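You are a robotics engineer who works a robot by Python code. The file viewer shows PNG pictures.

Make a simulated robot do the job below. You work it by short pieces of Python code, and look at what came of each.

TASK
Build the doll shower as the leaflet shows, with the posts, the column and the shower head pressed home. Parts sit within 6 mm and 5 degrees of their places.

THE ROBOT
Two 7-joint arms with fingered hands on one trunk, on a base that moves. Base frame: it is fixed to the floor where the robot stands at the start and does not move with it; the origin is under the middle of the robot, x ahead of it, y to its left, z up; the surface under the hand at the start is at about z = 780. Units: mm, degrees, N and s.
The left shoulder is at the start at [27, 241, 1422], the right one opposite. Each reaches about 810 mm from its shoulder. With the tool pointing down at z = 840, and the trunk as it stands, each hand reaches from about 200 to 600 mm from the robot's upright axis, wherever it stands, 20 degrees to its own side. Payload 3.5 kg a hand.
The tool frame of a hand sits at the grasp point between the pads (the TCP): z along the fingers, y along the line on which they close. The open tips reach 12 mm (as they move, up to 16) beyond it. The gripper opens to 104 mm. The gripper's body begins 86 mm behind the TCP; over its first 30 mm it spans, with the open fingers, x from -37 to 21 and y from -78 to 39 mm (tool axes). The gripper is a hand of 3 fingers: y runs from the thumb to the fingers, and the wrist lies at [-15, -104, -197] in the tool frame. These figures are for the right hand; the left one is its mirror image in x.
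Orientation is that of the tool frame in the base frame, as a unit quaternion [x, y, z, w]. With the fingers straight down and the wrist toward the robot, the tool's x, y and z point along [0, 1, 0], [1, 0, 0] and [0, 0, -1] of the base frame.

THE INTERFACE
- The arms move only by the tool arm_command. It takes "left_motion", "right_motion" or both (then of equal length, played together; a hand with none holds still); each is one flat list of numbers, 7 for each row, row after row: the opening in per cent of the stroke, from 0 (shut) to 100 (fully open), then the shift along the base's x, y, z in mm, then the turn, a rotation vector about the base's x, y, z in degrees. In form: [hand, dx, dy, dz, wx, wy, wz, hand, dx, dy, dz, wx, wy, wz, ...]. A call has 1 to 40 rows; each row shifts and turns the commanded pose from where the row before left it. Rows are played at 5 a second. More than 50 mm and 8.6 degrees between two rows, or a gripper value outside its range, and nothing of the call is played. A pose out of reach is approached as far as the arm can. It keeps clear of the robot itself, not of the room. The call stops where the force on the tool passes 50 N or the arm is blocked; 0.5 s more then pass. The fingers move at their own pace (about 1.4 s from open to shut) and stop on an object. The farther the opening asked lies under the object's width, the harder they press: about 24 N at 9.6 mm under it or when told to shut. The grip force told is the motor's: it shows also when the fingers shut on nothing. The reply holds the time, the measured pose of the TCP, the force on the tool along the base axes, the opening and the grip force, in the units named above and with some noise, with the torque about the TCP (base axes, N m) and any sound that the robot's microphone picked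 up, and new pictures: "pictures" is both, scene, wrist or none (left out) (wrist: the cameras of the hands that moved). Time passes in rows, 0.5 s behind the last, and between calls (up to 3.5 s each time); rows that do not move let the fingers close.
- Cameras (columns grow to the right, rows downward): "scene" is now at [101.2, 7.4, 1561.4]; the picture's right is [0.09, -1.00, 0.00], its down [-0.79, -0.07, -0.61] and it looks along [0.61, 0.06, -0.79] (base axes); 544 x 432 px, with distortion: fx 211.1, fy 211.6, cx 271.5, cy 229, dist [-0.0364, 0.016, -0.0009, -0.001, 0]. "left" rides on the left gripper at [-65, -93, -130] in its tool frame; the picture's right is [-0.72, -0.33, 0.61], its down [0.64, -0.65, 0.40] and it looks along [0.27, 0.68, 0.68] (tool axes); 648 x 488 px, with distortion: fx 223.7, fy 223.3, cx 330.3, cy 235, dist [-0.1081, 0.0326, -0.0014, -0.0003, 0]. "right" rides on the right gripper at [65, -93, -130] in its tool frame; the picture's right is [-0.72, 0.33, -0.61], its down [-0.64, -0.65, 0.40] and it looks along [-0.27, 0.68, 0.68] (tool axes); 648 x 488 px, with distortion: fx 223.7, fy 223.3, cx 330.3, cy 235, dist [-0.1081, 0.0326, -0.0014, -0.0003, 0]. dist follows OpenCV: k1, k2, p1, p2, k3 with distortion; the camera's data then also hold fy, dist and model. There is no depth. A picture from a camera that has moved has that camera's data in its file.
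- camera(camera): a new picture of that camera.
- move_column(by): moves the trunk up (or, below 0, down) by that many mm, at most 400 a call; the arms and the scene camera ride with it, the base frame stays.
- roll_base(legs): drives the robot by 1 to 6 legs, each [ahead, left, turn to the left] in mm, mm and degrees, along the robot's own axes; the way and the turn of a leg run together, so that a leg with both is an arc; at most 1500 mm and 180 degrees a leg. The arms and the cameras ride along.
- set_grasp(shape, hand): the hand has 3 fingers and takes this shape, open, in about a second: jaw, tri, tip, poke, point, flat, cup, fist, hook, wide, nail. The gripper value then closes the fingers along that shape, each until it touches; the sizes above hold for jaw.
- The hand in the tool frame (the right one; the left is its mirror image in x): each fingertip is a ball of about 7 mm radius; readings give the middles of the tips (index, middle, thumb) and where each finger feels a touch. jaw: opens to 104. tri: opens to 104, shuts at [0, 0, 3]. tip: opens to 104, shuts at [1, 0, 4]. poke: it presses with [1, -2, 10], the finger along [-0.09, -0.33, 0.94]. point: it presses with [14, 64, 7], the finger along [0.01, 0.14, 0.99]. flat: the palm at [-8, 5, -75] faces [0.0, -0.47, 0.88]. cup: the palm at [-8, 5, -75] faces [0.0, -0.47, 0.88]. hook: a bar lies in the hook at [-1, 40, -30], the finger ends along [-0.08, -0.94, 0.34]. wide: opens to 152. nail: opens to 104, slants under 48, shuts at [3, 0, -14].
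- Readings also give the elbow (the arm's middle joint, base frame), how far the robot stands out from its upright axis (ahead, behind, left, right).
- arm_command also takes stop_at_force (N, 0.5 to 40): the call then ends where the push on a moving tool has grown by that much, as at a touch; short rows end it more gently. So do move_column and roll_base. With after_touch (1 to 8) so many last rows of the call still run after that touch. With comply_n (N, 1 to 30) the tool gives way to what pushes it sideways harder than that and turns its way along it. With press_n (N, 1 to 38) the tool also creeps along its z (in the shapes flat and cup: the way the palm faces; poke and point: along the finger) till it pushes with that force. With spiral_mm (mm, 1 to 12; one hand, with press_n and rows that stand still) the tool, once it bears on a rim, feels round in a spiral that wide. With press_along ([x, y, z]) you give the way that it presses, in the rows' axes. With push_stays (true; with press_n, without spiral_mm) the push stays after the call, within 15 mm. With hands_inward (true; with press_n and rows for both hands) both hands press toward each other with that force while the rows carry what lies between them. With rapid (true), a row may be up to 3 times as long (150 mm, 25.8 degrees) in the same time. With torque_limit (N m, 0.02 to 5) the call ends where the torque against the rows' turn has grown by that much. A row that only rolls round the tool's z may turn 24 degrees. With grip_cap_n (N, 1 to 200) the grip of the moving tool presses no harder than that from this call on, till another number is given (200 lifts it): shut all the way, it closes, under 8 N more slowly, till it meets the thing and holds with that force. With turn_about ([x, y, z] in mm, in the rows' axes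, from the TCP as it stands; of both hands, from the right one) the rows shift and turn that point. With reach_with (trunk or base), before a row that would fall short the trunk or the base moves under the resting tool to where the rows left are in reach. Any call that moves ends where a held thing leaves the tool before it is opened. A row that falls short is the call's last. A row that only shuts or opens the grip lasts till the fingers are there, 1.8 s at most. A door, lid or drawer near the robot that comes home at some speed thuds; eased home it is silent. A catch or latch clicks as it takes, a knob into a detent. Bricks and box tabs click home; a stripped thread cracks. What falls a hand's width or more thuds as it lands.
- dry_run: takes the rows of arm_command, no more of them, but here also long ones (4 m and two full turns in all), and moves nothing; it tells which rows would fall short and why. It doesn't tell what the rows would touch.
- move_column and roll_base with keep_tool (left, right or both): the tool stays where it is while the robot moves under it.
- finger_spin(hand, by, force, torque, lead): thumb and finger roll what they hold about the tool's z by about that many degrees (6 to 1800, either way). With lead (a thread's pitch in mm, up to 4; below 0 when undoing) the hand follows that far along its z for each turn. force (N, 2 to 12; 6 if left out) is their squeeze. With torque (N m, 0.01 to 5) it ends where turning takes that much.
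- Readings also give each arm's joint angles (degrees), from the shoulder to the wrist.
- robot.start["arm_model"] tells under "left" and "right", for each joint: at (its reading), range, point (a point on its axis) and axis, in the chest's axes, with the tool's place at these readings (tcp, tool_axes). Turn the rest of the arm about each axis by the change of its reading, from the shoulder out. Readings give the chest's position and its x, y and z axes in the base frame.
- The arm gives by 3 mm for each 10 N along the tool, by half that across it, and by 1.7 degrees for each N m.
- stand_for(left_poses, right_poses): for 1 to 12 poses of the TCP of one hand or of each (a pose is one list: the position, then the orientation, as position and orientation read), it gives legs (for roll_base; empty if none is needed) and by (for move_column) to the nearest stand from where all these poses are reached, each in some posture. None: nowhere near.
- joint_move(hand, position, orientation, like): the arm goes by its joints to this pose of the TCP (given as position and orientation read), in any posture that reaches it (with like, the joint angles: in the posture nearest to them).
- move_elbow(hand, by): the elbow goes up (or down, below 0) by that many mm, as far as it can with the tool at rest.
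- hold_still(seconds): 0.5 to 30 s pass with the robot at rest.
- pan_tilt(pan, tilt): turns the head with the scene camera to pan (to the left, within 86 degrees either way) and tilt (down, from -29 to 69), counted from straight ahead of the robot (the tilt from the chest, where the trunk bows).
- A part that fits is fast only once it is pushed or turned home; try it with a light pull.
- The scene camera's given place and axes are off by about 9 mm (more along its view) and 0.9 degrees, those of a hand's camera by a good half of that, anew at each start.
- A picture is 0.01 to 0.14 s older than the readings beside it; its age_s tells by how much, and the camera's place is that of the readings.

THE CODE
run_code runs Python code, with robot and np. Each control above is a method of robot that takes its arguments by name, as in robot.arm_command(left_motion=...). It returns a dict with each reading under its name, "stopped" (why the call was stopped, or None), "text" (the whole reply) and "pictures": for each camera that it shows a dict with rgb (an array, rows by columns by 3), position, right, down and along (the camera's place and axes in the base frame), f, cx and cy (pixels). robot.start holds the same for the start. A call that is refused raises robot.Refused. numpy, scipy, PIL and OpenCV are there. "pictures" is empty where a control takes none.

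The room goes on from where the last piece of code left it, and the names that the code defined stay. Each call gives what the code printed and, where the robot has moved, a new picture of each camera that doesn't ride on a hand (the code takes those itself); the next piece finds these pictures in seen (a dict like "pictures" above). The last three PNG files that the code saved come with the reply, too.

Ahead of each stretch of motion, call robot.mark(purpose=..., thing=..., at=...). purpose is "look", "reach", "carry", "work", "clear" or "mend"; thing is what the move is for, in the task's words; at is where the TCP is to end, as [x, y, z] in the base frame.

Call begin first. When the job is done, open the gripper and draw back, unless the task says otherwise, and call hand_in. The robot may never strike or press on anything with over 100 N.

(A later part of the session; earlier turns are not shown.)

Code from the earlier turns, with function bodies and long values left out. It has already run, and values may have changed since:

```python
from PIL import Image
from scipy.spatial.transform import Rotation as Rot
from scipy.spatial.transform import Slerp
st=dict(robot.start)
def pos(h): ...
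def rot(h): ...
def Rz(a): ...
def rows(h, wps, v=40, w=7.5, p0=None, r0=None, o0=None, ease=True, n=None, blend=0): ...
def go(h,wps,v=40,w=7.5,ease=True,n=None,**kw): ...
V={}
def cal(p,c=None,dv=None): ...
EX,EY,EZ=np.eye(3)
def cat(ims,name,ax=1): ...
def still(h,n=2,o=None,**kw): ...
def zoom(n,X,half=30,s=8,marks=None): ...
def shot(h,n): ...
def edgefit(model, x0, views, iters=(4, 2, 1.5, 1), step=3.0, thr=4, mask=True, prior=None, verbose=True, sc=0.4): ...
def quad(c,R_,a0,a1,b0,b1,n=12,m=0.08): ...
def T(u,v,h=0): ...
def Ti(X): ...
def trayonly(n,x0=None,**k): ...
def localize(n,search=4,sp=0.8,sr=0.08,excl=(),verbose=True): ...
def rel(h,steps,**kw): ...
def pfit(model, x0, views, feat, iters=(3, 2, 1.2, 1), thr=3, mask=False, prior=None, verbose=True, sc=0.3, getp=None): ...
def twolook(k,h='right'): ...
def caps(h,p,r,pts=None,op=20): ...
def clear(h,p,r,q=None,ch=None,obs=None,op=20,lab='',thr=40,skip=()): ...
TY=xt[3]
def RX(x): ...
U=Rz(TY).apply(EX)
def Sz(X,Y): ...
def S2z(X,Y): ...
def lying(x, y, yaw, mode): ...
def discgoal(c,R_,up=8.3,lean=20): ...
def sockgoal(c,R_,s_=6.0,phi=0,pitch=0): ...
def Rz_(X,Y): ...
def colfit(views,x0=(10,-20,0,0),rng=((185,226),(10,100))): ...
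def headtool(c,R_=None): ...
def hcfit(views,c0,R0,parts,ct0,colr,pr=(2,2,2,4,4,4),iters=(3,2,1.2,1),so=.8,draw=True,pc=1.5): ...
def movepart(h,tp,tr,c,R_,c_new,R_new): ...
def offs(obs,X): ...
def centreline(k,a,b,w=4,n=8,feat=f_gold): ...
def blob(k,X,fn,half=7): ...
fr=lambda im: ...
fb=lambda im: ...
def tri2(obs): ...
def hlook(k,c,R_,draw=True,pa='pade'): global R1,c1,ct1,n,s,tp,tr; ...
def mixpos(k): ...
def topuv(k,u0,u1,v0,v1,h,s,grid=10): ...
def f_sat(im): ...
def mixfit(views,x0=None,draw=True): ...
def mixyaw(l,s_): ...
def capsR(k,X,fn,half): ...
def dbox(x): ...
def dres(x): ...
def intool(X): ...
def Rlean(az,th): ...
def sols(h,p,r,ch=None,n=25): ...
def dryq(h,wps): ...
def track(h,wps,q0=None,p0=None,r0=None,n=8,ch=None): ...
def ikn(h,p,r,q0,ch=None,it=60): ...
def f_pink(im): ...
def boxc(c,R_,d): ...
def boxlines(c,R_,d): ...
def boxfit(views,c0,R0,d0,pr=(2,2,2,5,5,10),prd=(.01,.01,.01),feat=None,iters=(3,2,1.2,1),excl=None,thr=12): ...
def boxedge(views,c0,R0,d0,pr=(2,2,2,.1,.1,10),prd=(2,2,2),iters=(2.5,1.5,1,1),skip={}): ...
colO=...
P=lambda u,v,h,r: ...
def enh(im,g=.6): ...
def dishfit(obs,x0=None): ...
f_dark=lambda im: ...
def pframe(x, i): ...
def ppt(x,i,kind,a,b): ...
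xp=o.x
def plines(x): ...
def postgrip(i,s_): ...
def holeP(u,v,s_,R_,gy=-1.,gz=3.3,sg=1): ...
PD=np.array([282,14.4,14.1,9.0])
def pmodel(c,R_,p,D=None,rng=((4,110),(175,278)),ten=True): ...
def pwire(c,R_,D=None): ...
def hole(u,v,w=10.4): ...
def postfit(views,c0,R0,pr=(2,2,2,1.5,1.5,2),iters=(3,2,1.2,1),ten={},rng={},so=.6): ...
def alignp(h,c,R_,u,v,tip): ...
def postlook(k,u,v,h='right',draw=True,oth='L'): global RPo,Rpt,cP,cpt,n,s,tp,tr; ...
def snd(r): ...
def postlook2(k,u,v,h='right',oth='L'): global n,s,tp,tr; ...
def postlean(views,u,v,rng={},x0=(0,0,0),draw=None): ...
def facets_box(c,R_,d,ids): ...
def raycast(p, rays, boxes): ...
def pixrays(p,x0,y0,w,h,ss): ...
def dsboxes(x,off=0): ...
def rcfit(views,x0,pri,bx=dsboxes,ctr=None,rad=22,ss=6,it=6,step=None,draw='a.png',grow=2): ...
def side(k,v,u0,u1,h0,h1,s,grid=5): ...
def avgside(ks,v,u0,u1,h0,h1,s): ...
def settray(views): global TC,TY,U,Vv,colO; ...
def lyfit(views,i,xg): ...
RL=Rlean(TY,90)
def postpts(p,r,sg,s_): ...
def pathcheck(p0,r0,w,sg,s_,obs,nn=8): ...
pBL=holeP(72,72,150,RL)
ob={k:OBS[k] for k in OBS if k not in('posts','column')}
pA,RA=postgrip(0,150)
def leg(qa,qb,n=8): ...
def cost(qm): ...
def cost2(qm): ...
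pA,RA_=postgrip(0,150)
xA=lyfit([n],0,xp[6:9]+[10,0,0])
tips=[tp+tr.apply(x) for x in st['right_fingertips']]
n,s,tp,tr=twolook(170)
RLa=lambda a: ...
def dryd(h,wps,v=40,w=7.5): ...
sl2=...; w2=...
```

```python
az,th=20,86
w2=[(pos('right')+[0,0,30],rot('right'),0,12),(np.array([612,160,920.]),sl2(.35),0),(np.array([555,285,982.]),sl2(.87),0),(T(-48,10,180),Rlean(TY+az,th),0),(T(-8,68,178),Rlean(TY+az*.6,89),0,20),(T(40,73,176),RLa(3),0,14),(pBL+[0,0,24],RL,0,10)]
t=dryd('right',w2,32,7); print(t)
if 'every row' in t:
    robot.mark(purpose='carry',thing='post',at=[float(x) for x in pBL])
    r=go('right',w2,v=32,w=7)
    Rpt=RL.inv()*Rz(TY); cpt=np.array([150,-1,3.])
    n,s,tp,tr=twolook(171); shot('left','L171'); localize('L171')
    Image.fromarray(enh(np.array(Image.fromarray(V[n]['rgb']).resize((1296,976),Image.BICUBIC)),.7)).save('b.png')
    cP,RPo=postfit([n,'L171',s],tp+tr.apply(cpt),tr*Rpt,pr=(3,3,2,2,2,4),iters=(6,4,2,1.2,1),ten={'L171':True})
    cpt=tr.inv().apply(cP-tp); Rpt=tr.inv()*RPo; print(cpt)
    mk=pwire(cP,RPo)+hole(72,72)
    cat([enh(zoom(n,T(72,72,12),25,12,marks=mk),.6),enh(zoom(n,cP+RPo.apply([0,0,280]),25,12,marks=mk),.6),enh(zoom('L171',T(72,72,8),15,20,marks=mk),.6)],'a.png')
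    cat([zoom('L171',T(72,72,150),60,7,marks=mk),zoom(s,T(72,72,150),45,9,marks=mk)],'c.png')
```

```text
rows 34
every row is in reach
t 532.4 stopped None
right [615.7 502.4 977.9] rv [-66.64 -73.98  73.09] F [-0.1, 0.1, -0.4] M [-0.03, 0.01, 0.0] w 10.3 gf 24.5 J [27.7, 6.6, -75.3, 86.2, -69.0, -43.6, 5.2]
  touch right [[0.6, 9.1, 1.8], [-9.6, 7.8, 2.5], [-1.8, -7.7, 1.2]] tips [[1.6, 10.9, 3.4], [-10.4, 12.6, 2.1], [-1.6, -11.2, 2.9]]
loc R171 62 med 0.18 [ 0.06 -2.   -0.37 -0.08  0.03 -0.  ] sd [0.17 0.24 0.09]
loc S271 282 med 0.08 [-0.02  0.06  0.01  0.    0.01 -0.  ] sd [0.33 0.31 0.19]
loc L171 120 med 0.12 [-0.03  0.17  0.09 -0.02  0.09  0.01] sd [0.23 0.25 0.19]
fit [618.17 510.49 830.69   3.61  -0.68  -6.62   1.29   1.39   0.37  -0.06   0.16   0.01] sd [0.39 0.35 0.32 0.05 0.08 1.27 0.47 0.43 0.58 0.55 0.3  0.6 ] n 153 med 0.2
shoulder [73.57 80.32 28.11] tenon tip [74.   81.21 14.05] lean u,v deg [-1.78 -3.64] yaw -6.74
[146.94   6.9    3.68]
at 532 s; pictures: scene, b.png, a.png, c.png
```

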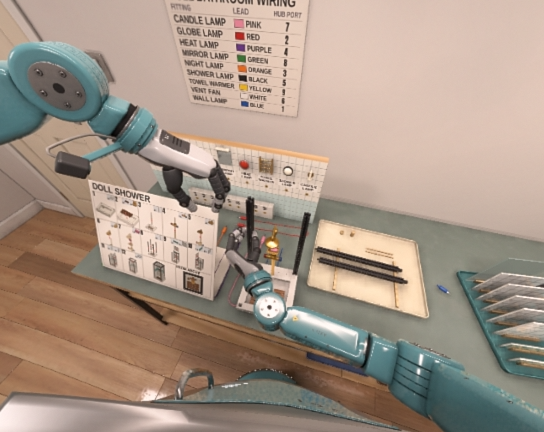

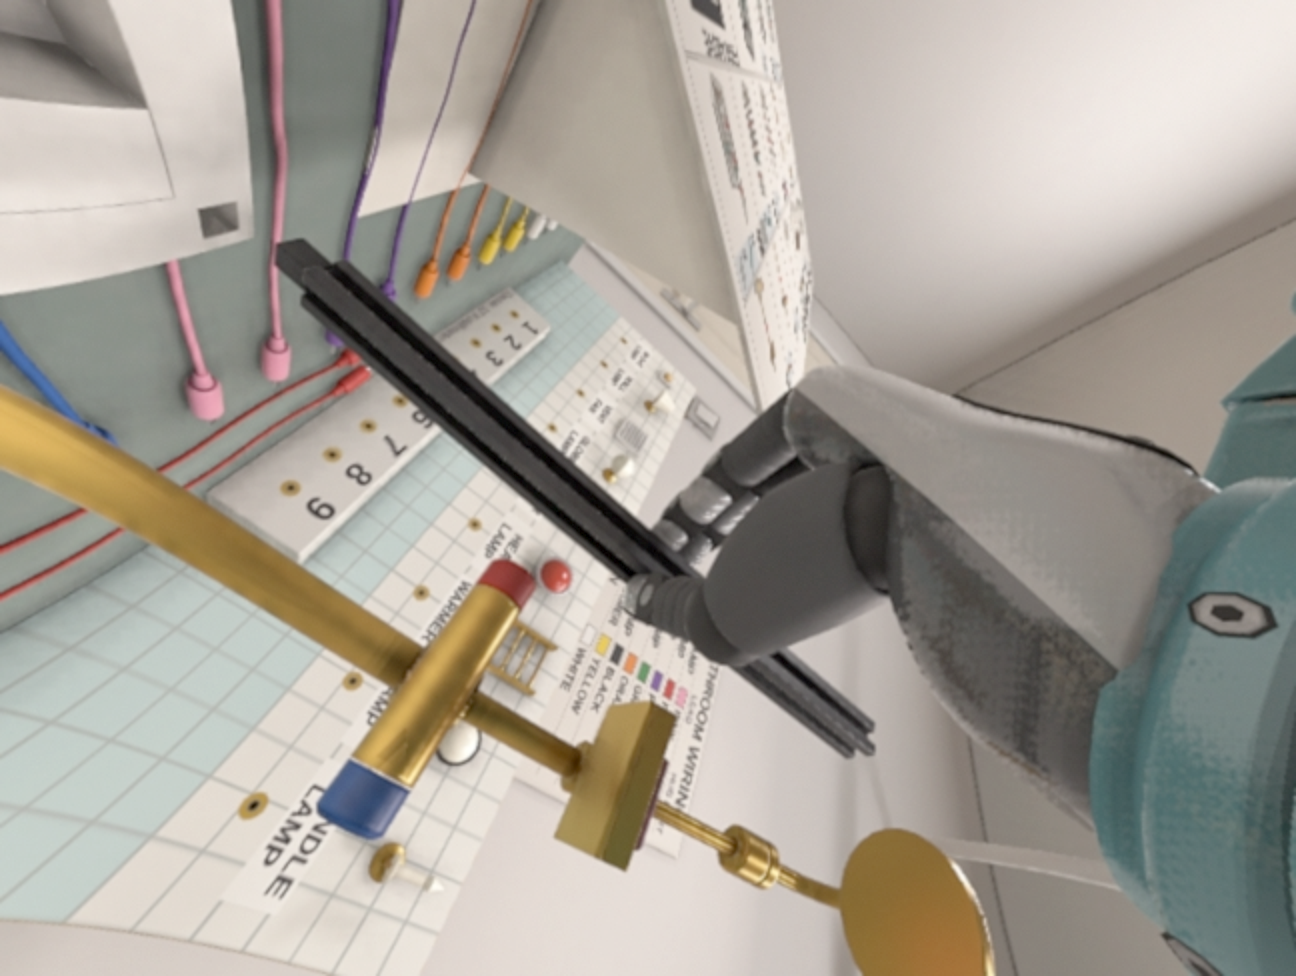

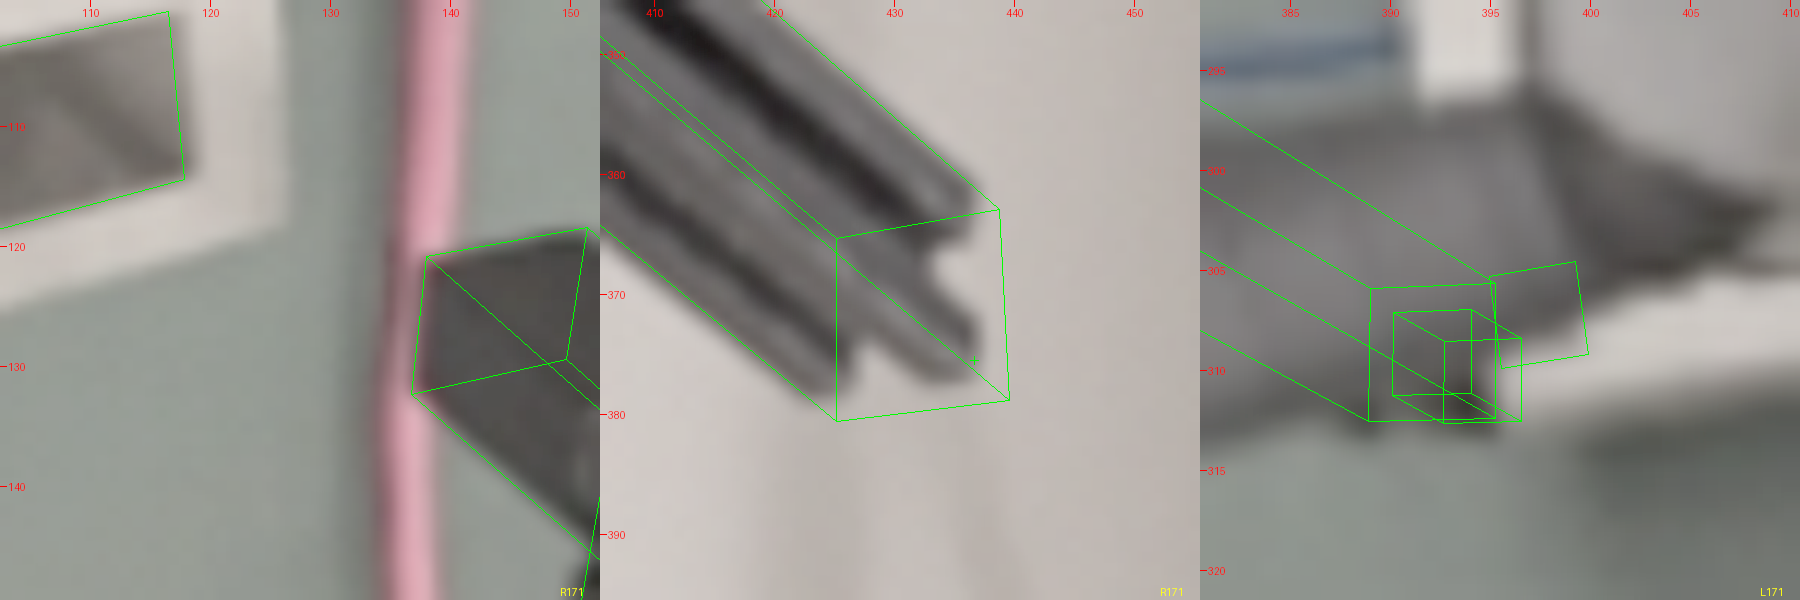

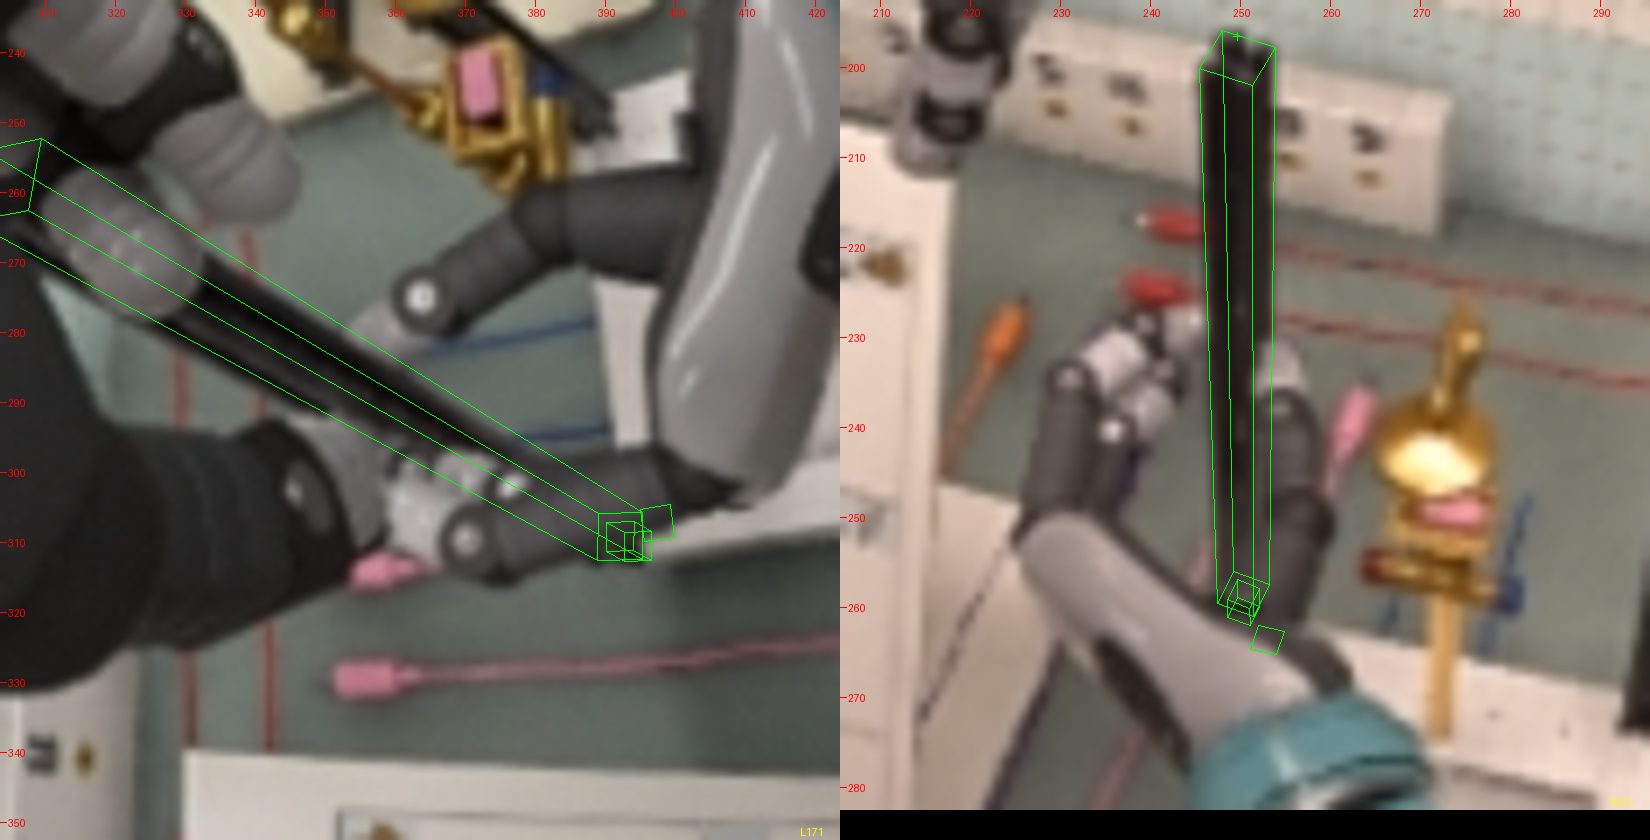

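```python
def pmodel2(c,R_,p,D,rng,ten,topend):
    out=pmodel(c,R_,p,D=D,rng=rng,ten=ten); L_,W,TL,TW=D; f=lambda a,b,z:c+R_.apply([a,b,z])
    return out
def postfit2(views,tp,tr,Rg,s0,ten={},rng={},so=.7,iters=(4,2,1.2,1),h='right',pw=.15):
    ft=np.array(st[h+'_fingertips']); g0=tp+tr.apply([0,(ft[:2,1].mean()+ft[2,1])/2-.4,(ft[:2,2].mean()+ft[2,2])/2])
    ps={k:cal(k) for k in views}; oth=views[1:]
    def gp(k): p=dict(ps[k]); p['nm']=k; return p
    def pose(x):
        R_=Rot.from_rotvec(np.radians(x[3:6]))*Rg; return g0+Rg.apply([x[0],x[1],0])-R_.apply([0,0,s0+x[2]]),R_
    def md(x,p):
        k=p['nm']; o=0 if k==views[0] else x[8+3*oth.index(k):11+3*oth.index(k)]; c,R_=pose(x)
        return pmodel(c+o,R_,p,D=[PD[0],PD[1]+x[6],PD[2],PD[3]+x[7]],ten=ten.get(k,k==views[0]),rng=rng.get(k,((4,110),(175,278))))
    x=pfit(md,np.zeros(8+3*len(oth)),views,f_dark,iters=iters,thr=8,prior=[.4,.4,3,2,2,4,pw,pw]+[so]*(3*len(oth)),getp=gp)
    c,R_=pose(x); e=(Rz(-TY)*R_); ax=e.apply(EZ); yw=(np.degrees(np.arctan2(*e.apply(EX)[1::-1]))+45)%90-45
    print('shoulder',Ti(c).round(2),'tenon tip',Ti(c+R_.apply([0,0,-PD[2]])).round(2),'lean u,v deg',np.degrees(ax[:2]).round(2),'yaw',round(yw,2),'s',round(s0+x[2],1)); return c,R_,s0+x[2]
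cP,RPo,sP=postfit2([n,'L171',s],tp,tr,RPo,149,rng={'L171':((130,215),),s:((60,130),(175,278))},pw=.4)
mk=pwire(cP,RPo)+hole(72,72)
cat([enh(zoom(n,T(72,76,10),32,9,marks=mk),.6),enh(zoom(n,cP+RPo.apply([0,0,280]),25,12,marks=mk),.6),enh(zoom('L171',T(72,72,8),15,20,marks=mk),.6)],'a.png')
print(trayonly([n]))
```

```text
fit [-0.3  -0.24 -0.48 -0.11  0.13 -0.18  0.49 -0.05  0.03 -0.48 -0.03  0.45 -0.64 -0.03] sd [0.26 0.23 0.46 0.14 0.19 1.28 0.06 0.1  0.62 0.46 0.7  0.64 0.32 0.7 ] n 139 med 0.12
shoulder [75.33 81.61 26.81] tenon tip [75.74 82.48 12.75] lean u,v deg [-1.66 -3.54] yaw -6.91 s 148.5
fit [552.52 423.74   5.58] sd [0.23 0.16 0.18] n 27 med 0.14
[552.52 423.74   5.58]
at 532 s; pictures: a.png
```

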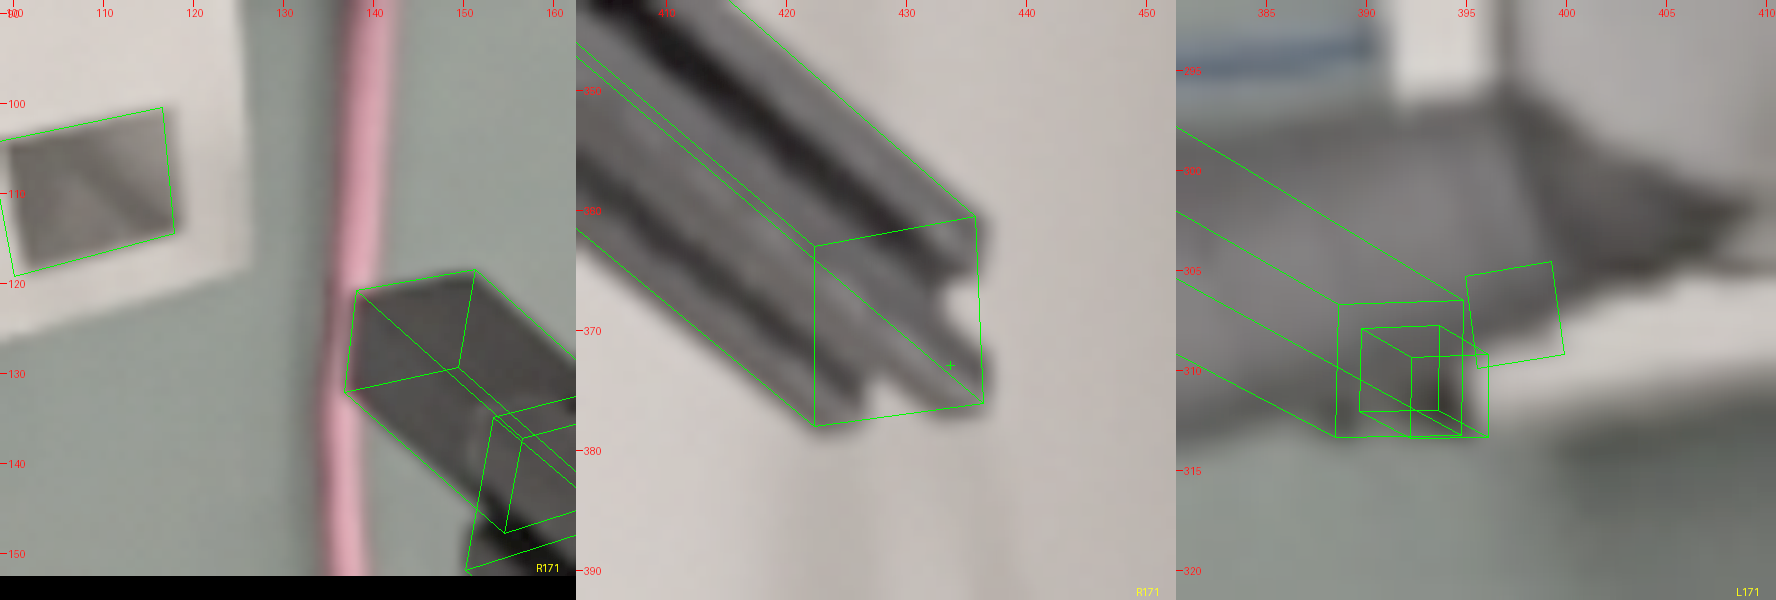

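```python
PD[1]=14.9; PD[3]=8.95
p1,r1=alignp('right',cP,RPo,71.8,72.55,2.5); print(Ti(p1),np.degrees((r1*rot('right').inv()).as_rotvec()))
cat([enh(topuv(s,-60,95,-40,125,Ti(tp)[2],5)),enh(topuv('L171',-60,95,-40,125,Ti(tp)[2],5))],'a.png')
for dz in (0,-8,-17,-22): clear('right',p1+[0,0,dz],r1,obs={'mixer':colO[(colO[:,2]>915)&(colO[:,2]<945)],'dish':colO[(colO[:,2]>960)&(colO[:,2]<985)]},op=10,thr=60)
clear('right',tp,tr,obs={'mixer':colO[(colO[:,2]>915)&(colO[:,2]<945)],'dish':colO[(colO[:,2]>960)&(colO[:,2]<985)]},op=10,thr=60)
print({k:(Ti(a).round(),Ti(b).round(),rr) for k,(a,b,rr) in caps('right',tp,tr,None,10).items()})
```

```text
[ 69.28  72.58 165.17] [-3.76  1.07  6.87]
   clear  ['mixer-thenar 27', 'dish-thenar 4'] lowest cam 879
   clear  ['mixer-thenar 20', 'dish-thenar 6'] lowest cam 871
   clear  ['mixer-thenar 13', 'dish-thenar 11'] lowest cam 862
   clear  ['mixer-thenar 9', 'dish-thenar 15'] lowest cam 857
   clear  ['mixer-thenar 36', 'dish-thenar 11'] lowest cam 878
{'thumb': (array([ 72.,  61., 175.]), array([ 24.,  41., 174.]), 10), 'thenar': (array([ 19.,  43., 174.]), array([-26.,  38., 174.]), 17), 'index': (array([ 72.,  86., 171.]), array([ 39.,  98., 165.]), 9), 'index2': (array([ 39.,  98., 165.]), array([ -9., 103., 162.]), 10), 'middle': (array([ 43.,  95., 186.]), array([-10., 103., 188.]), 10), 'palm1': (array([-19.,  98., 169.]), array([-67.,  28., 174.]), 19), 'palm2': (array([-20.,  98., 192.]), array([-67.,  28., 194.]), 19), 'flange': (array([-72.,  18., 188.]), array([-129.,  -31.,  188.]), 42), 'cam': (array([-69., -27., 105.]), array([-77., -35., 101.]), 26), 'bracket': (array([-76., -27., 113.]), array([-81.,  -2., 163.]), 14)}
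at 532 s; pictures: a.png
```

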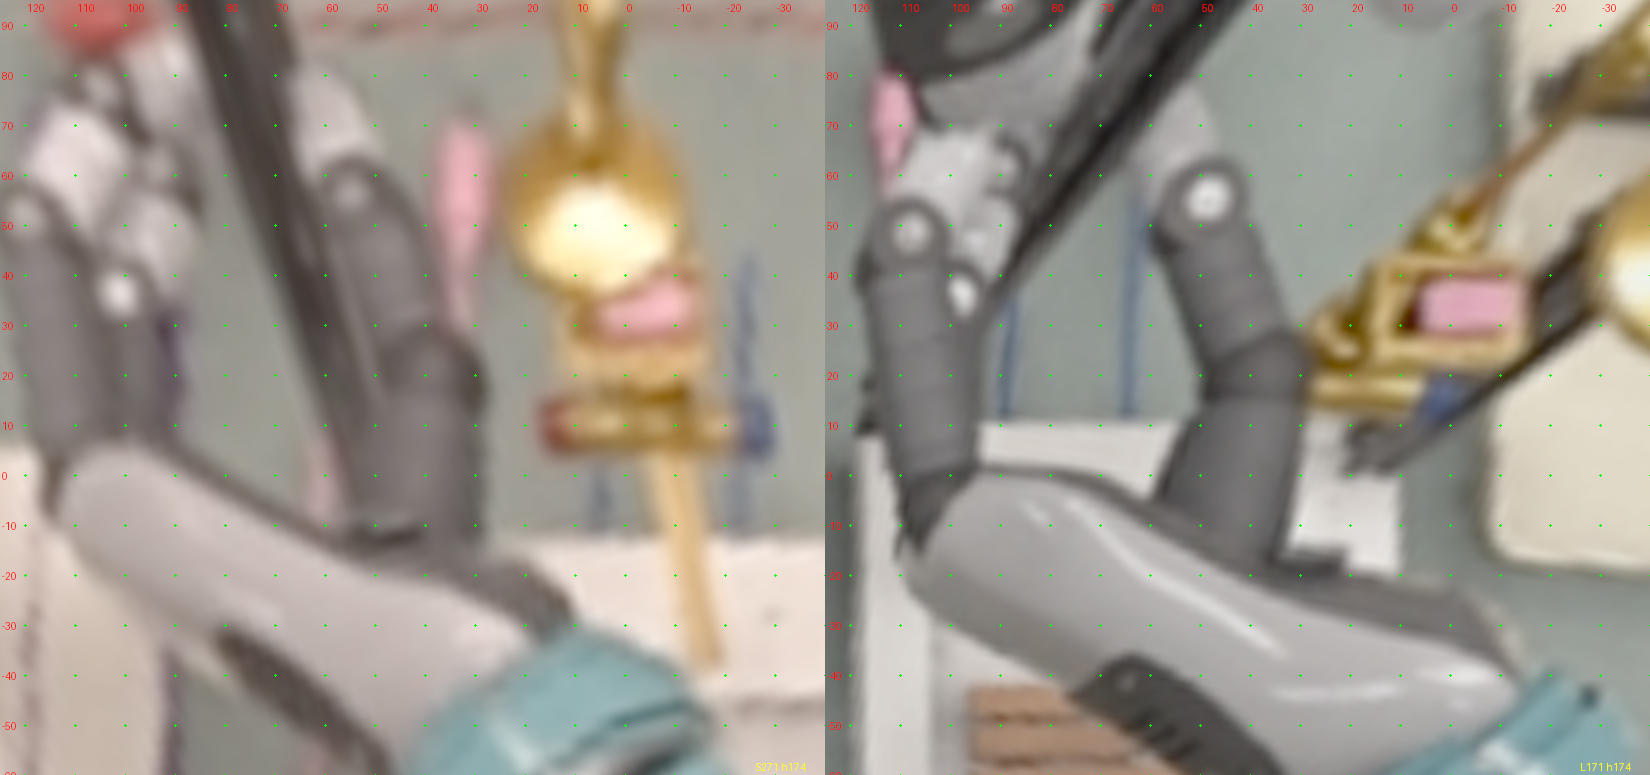

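```python
cpt=tr.inv().apply(cP-tp); Rpt=tr.inv()*RPo
go('right',[(p1+[0,0,3],r1,0),(p1,r1,0)],v=4,w=3)
def holefit(k,u,v):
    x=edgefit(lambda x,p:quad(T(u+x[0],v+x[1],0),Rz(TY),-x[2]/2,x[2]/2,-x[2]/2,x[2]/2,6,.2),[0,0,10.],[k],iters=(2.5,1.5,1),prior=[1,1,.3]); return x
def postlook(k,u,v,h='right',draw=True,oth='L',rngo=((4,110),(175,278)),rngs=((4,110),(175,278)),ten={}):
    global n,s,tp,tr,cP,RPo,cpt,Rpt,sP
    n,s,tp,tr=twolook(k,h); o_='%s%d'%(oth,k); shot('left' if oth=='L' else 'right',o_); localize(o_)
    cP,RPo,sP=postfit2([n,o_,s],tp,tr,tr*Rpt,sP,rng={o_:rngo,s:rngs},iters=(2.5,1.5,1,1),ten=ten); cpt=tr.inv().apply(cP-tp); Rpt=tr.inv()*RPo; print('in tool',cpt)
    mk=pwire(cP,RPo)[12:]+hole(u,v,10)
    if draw: cat([enh(zoom(n,T(u,v,4),22,15),.6),enh(zoom(n,T(u,v,4),22,15,marks=mk),.6),enh(zoom(o_,T(u,v,3),10,28,marks=mk),.6)],'a.png')
postlook(172,72,72,rngo=((130,215),),rngs=((60,130),(175,278))); print(trayonly([n]))
```

```text
t 533.6 stopped None
right [616.1 501.5 968.8] rv [-64.92 -75.83  81.08] F [-0.5, 1.0, -0.8] M [-0.01, -0.01, 0.03] w 10.3 gf 24.1 J [30.9, 10.9, -77.3, 88.6, -62.0, -37.9, 2.2]
  touch right [[0.8, 7.7, 1.8], [-9.8, 8.3, 3.2], [-3.0, -7.8, 1.8]] tips [[1.6, 10.9, 3.4], [-10.4, 12.6, 2.1], [-2.1, -11.2, 1.9]]
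loc R172 49 med 0.21 [ 0.03 -0.86 -1.2  -0.12  0.02 -0.12] sd [0.16 0.25 0.13]
loc S272 279 med 0.08 [ 0.05 -0.06 -0.01 -0.01 -0.   -0.  ] sd [0.33 0.31 0.19]
loc L172 115 med 0.12 [ 0.04  0.13  0.27 -0.04  0.09  0.02] sd [0.23 0.25 0.2 ]
fit [-0.12  0.17 -0.05 -3.57  1.42  0.59 -0.1   0.   -0.1  -0.51  0.03 -0.77  1.42 -0.06] sd [0.28 0.24 3.   0.24 0.23 1.79 0.11 0.15 0.67 0.42 0.7  0.62 0.4  0.7 ] n 66 med 0.21
shoulder [66.86 63.77 17.29] tenon tip [66.38 62.95  3.22] lean u,v deg [1.96 3.32] yaw 0.06 s 148.5
in tool [148.44   0.26  -0.35]
fit [552.62 423.8    5.69] sd [0.22 0.14 0.2 ] n 25 med 0.13
[552.62 423.8    5.69]
at 534 s; pictures: scene, a.png
```

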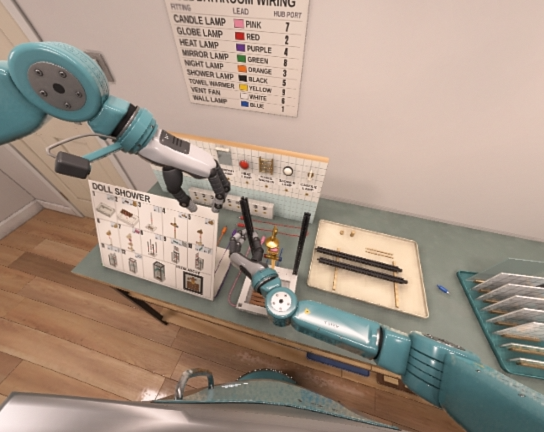

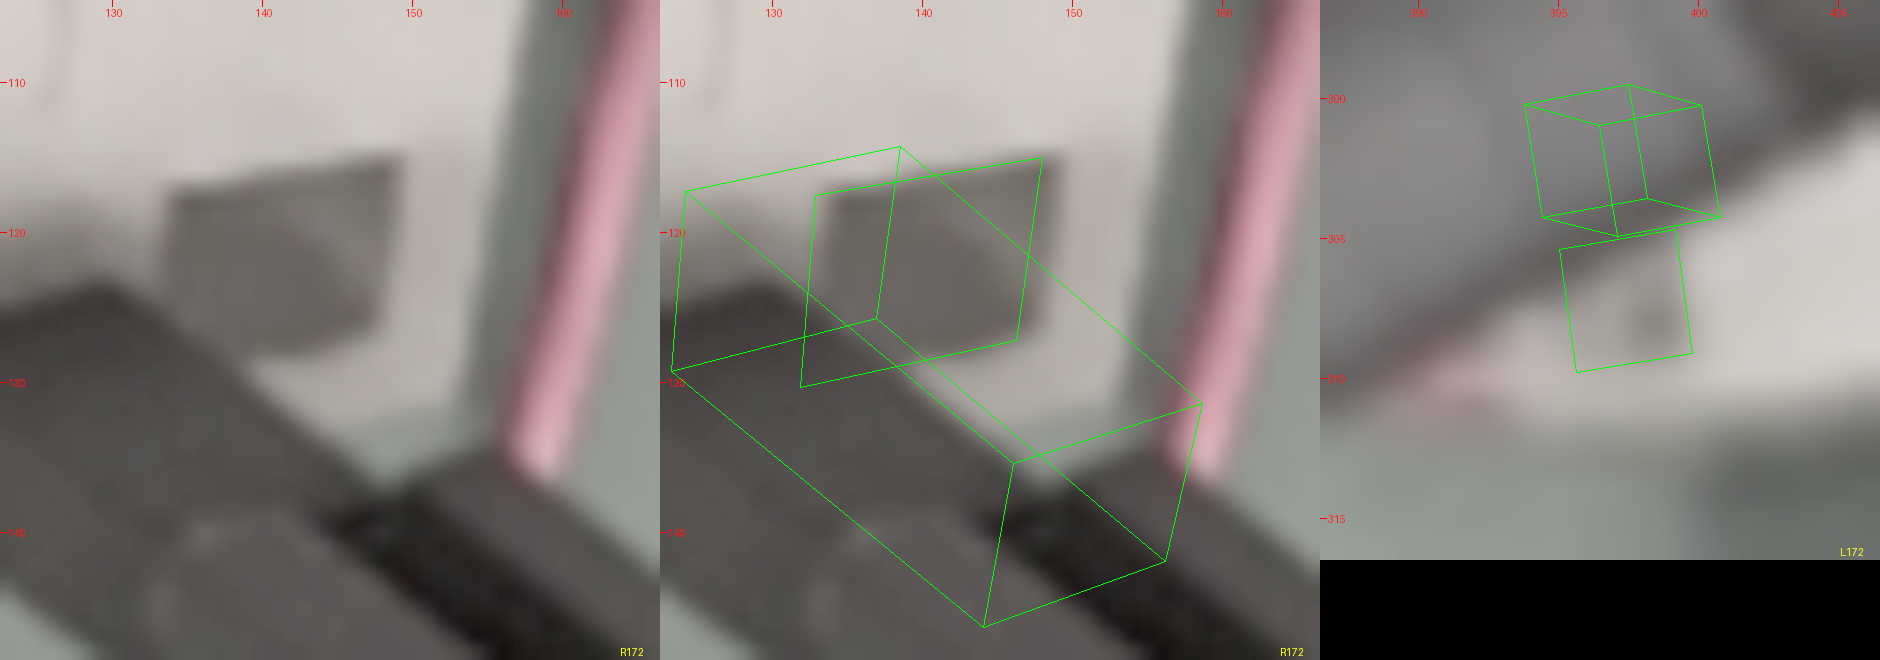

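```python
Rg=Rot.from_rotvec(np.radians(-4.5)*U)*Rz(TY)
cP,RPo,sP=postfit2([n,'L172',s],tp,tr,Rg,148.5,rng={'L172':((130,215),),s:((60,130),(175,278))},iters=(10,6,3,2,1.2,1))
cpt=tr.inv().apply(cP-tp); Rpt=tr.inv()*RPo; print(cpt,st['right_fingertips'])
mk=pwire(cP,RPo)+hole(72,72)
cat([enh(zoom(n,T(72,68,10),32,9,marks=mk),.6),enh(zoom(n,cP+RPo.apply([0,0,280]),25,12,marks=mk),.6),zoom(s,T(72,72,150),45,6,marks=mk)],'a.png')
cat([enh(zoom('R171',(330,285),45,9),.6),enh(zoom(n,(330,285),45,9),.6)],'b.png')
```

```text
fit [ 0.1  -0.49  0.79  0.08 -0.25 -0.14  0.04  0.09  0.16 -0.09  0.01  0.36 -0.29  0.03] sd [0.27 0.22 0.47 0.17 0.19 1.39 0.07 0.08 0.66 0.41 0.7  0.6  0.4  0.7 ] n 126 med 0.11
shoulder [72.8  60.13 16.63] tenon tip [72.86 59.04  2.57] lean u,v deg [-0.25  4.44] yaw -0.14 s 149.3
[149.21  -3.97   5.16] [[1.6, 10.9, 3.4], [-10.4, 12.6, 2.1], [-2.1, -11.2, 1.9]]
at 534 s; pictures: a.png, b.png
```

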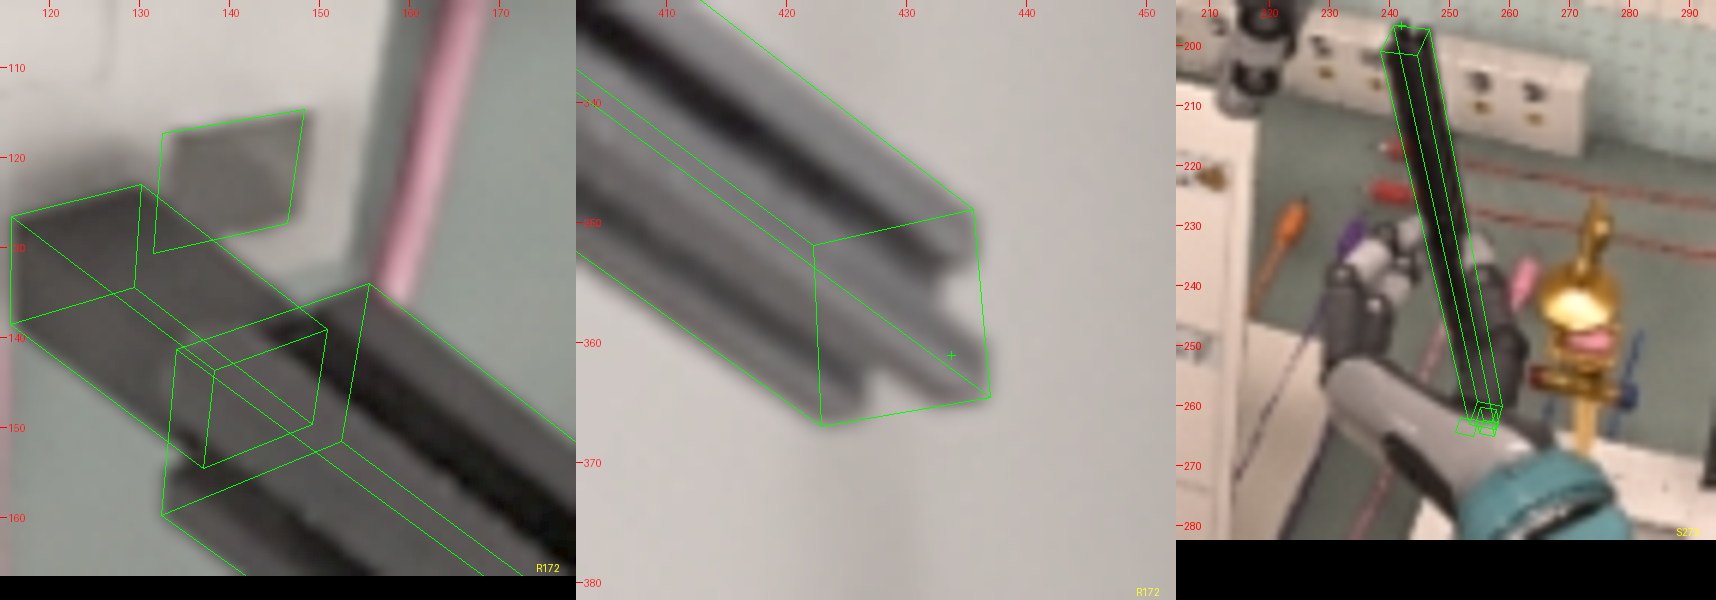

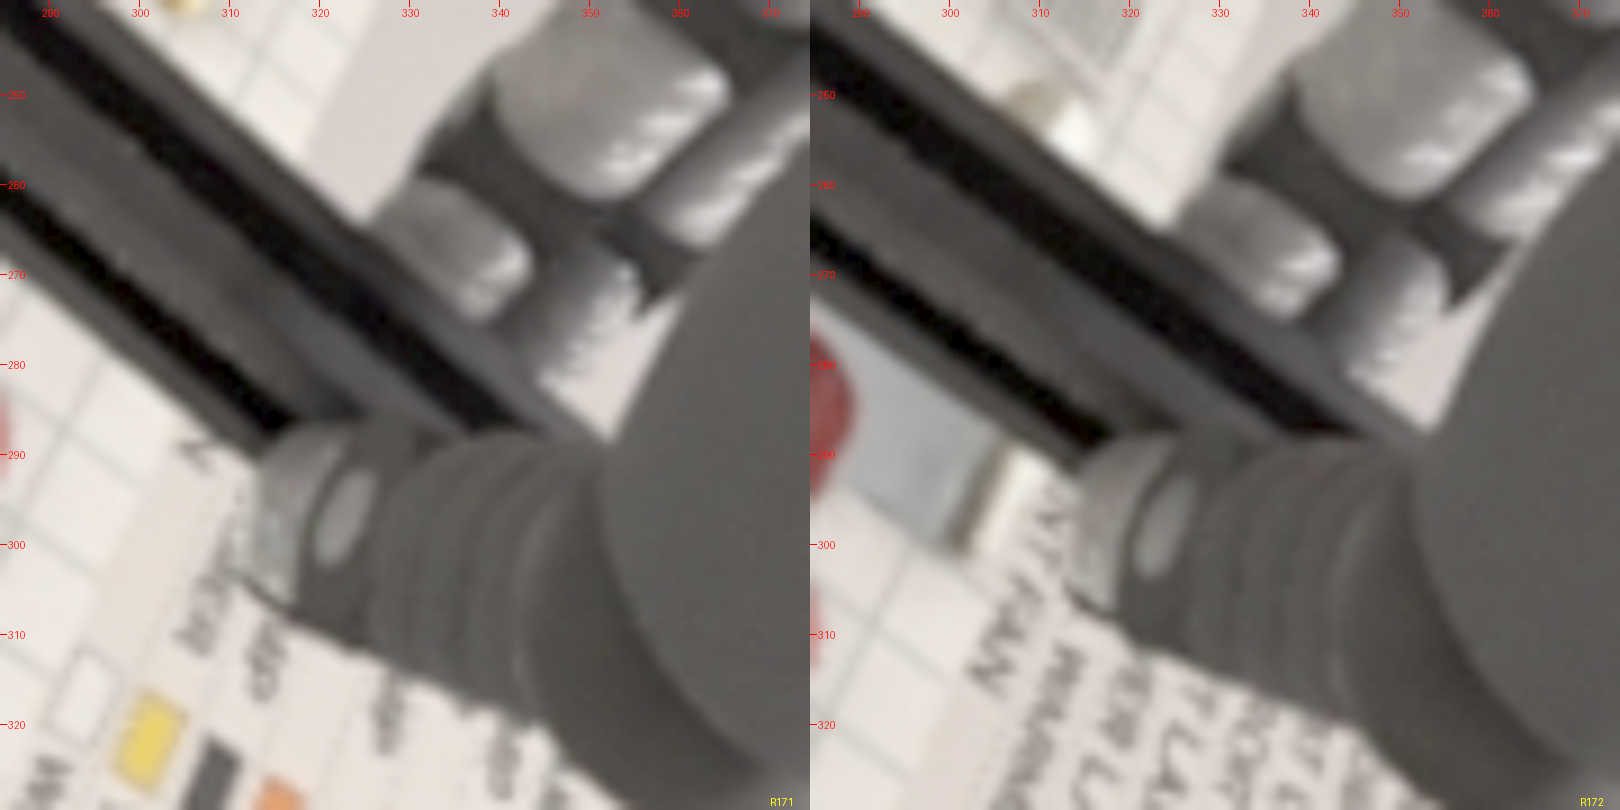

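```python
p1,r1=alignp('right',cP,RPo,71.8,72.6,3.2); print(Ti(p1),np.degrees((r1*rot('right').inv()).as_rotvec()))
go('right',[(p1,r1,0)],v=3,w=1.2)
def postlook(k,u,v,h='right',draw=True,oth='L',rngo=((4,110),(175,278)),rngs=((4,110),(175,278)),ten={},iters=(8,4,2,1.2,1)):
    global n,s,tp,tr,cP,RPo,cpt,Rpt,sP
    n,s,tp,tr=twolook(k,h); o_='%s%d'%(oth,k); shot('left' if oth=='L' else 'right',o_); localize(o_)
    cP,RPo,sP=postfit2([n,o_,s],tp,tr,tr*Rpt,sP,rng={o_:rngo,s:rngs},iters=iters,ten=ten); cpt=tr.inv().apply(cP-tp); Rpt=tr.inv()*RPo; print('in tool',cpt)
    mk=pwire(cP,RPo)[12:]+hole(u,v,10)
    if draw: cat([enh(zoom(n,T(u,v,4),22,15),.6),enh(zoom(n,T(u,v,4),22,15,marks=mk),.6),enh(zoom(o_,T(u,v,3),10,28,marks=mk),.6)],'a.png')
postlook(173,72,72,rngo=((130,215),),rngs=((60,130),(175,278))); print(trayonly([n]))
```

```text
[ 69.38  72.95 166.63] [4.4  0.69 0.15]
t 535.1 stopped None
right [616.8 501.7 970.5] rv [-61.45 -78.09  78.49] F [0.4, -0.4, -0.8] M [0.0, 0.03, 0.03] w 9.4 gf 23.8 J [29.8, 10.8, -76.4, 87.3, -69.2, -36.4, 10.6]
  touch right [[7.3, 5.6, 2.7], [-12.4, 9.0, 2.7], [-3.1, -7.4, 1.5]] tips [[8.4, 10.3, 4.5], [-11.3, 14.8, 4.3], [-2.1, -11.2, 1.9]]
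loc R173 62 med 0.17 [ 1.1  -0.9   0.06 -0.12  0.11 -0.12] sd [0.17 0.24 0.11]
loc S273 281 med 0.08 [ 0.1  -0.05 -0.02 -0.   -0.   -0.  ] sd [0.33 0.31 0.19]
loc L173 114 med 0.12 [ 0.04  0.07  0.29 -0.04  0.09  0.02] sd [0.23 0.25 0.2 ]
fit [ 0.32 -0.14 -1.92 -2.66  2.8  -0.51 -0.05  0.03 -0.04 -0.06  0.   -0.65  1.13 -0.05] sd [0.28 0.24 0.94 0.44 0.39 2.11 0.11 0.14 0.68 0.47 0.7  0.63 0.46 0.7 ] n 48 med 0.31
shoulder [65.33 66.32 19.5 ] tenon tip [64.64 65.67  5.43] lean u,v deg [2.82 2.66] yaw -0.29 s 147.4
in tool [147.01  -8.28  -2.33]
fit [552.59 423.73   5.7 ] sd [0.26 0.16 0.18] n 26 med 0.16
[552.59 423.73   5.7 ]
at 535 s; pictures: scene, a.png
```

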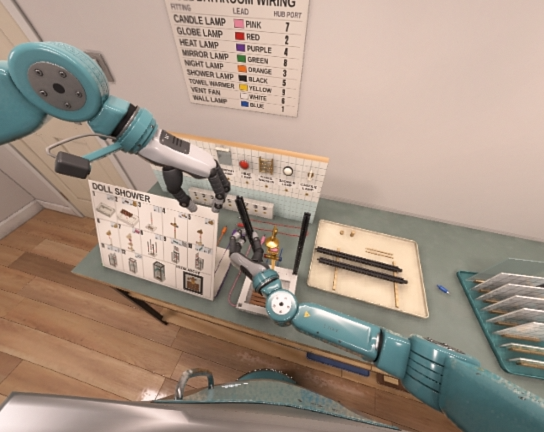

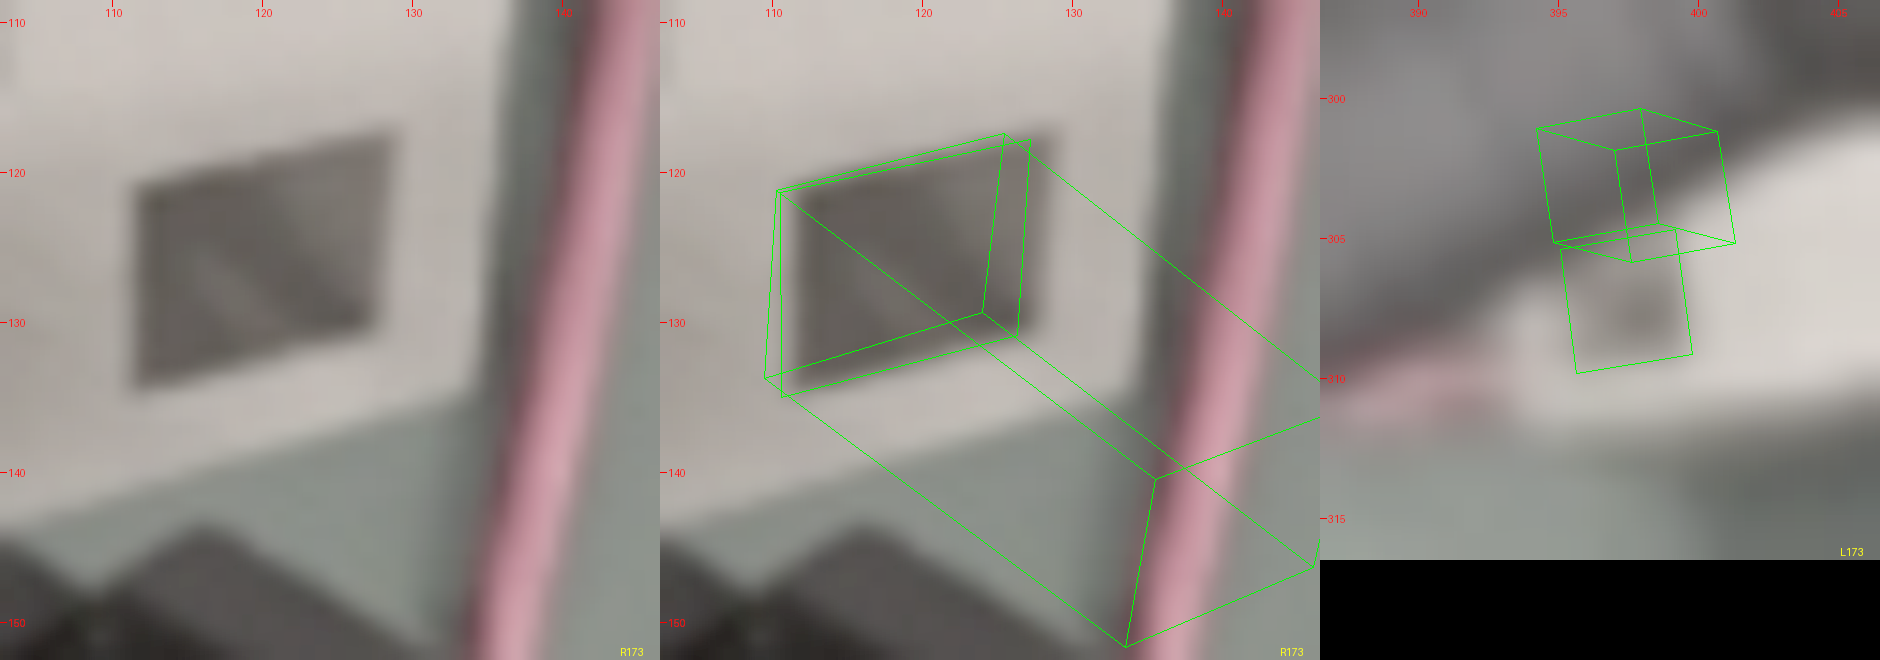

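```python
Image.fromarray(enh(np.array(Image.fromarray(V[n]['rgb']).resize((1296,976),Image.BICUBIC)),.7)).save('b.png')
Rg=Rot.from_rotvec(np.radians(-11)*U)*Rz(TY)
cP,RPo,sP=postfit2([n,'L173',s],tp,tr,Rg,149,rng={'L173':((130,215),),s:((60,130),(175,278))},iters=(12,8,6,3,2,1.2,1))
mk=pwire(cP,RPo)+hole(72,72)
cat([enh(zoom(n,T(72,60,10),45,7,marks=mk),.6),zoom(s,T(72,72,150),45,7,marks=mk),zoom('L173',T(72,72,150),63,5,marks=mk)],'a.png')
cat([enh(zoom('R172',(330,285),45,9),.6),enh(zoom(n,(330,285),45,9),.6)],'c.png')
```

```text
fit [ 0.07 -1.02  1.41  0.95  1.24  0.75  0.16  0.11 -0.19 -0.96  0.17  0.55 -0.39  0.07] sd [0.29 0.21 0.45 0.19 0.35 1.19 0.07 0.08 0.69 0.36 0.69 0.56 0.45 0.69] n 118 med 0.1
shoulder [69.75 46.35 18.58] tenon tip [69.51 43.92  4.7 ] lean u,v deg [0.98 9.88] yaw 0.76 s 150.4
at 535 s; pictures: b.png, a.png, c.png
```

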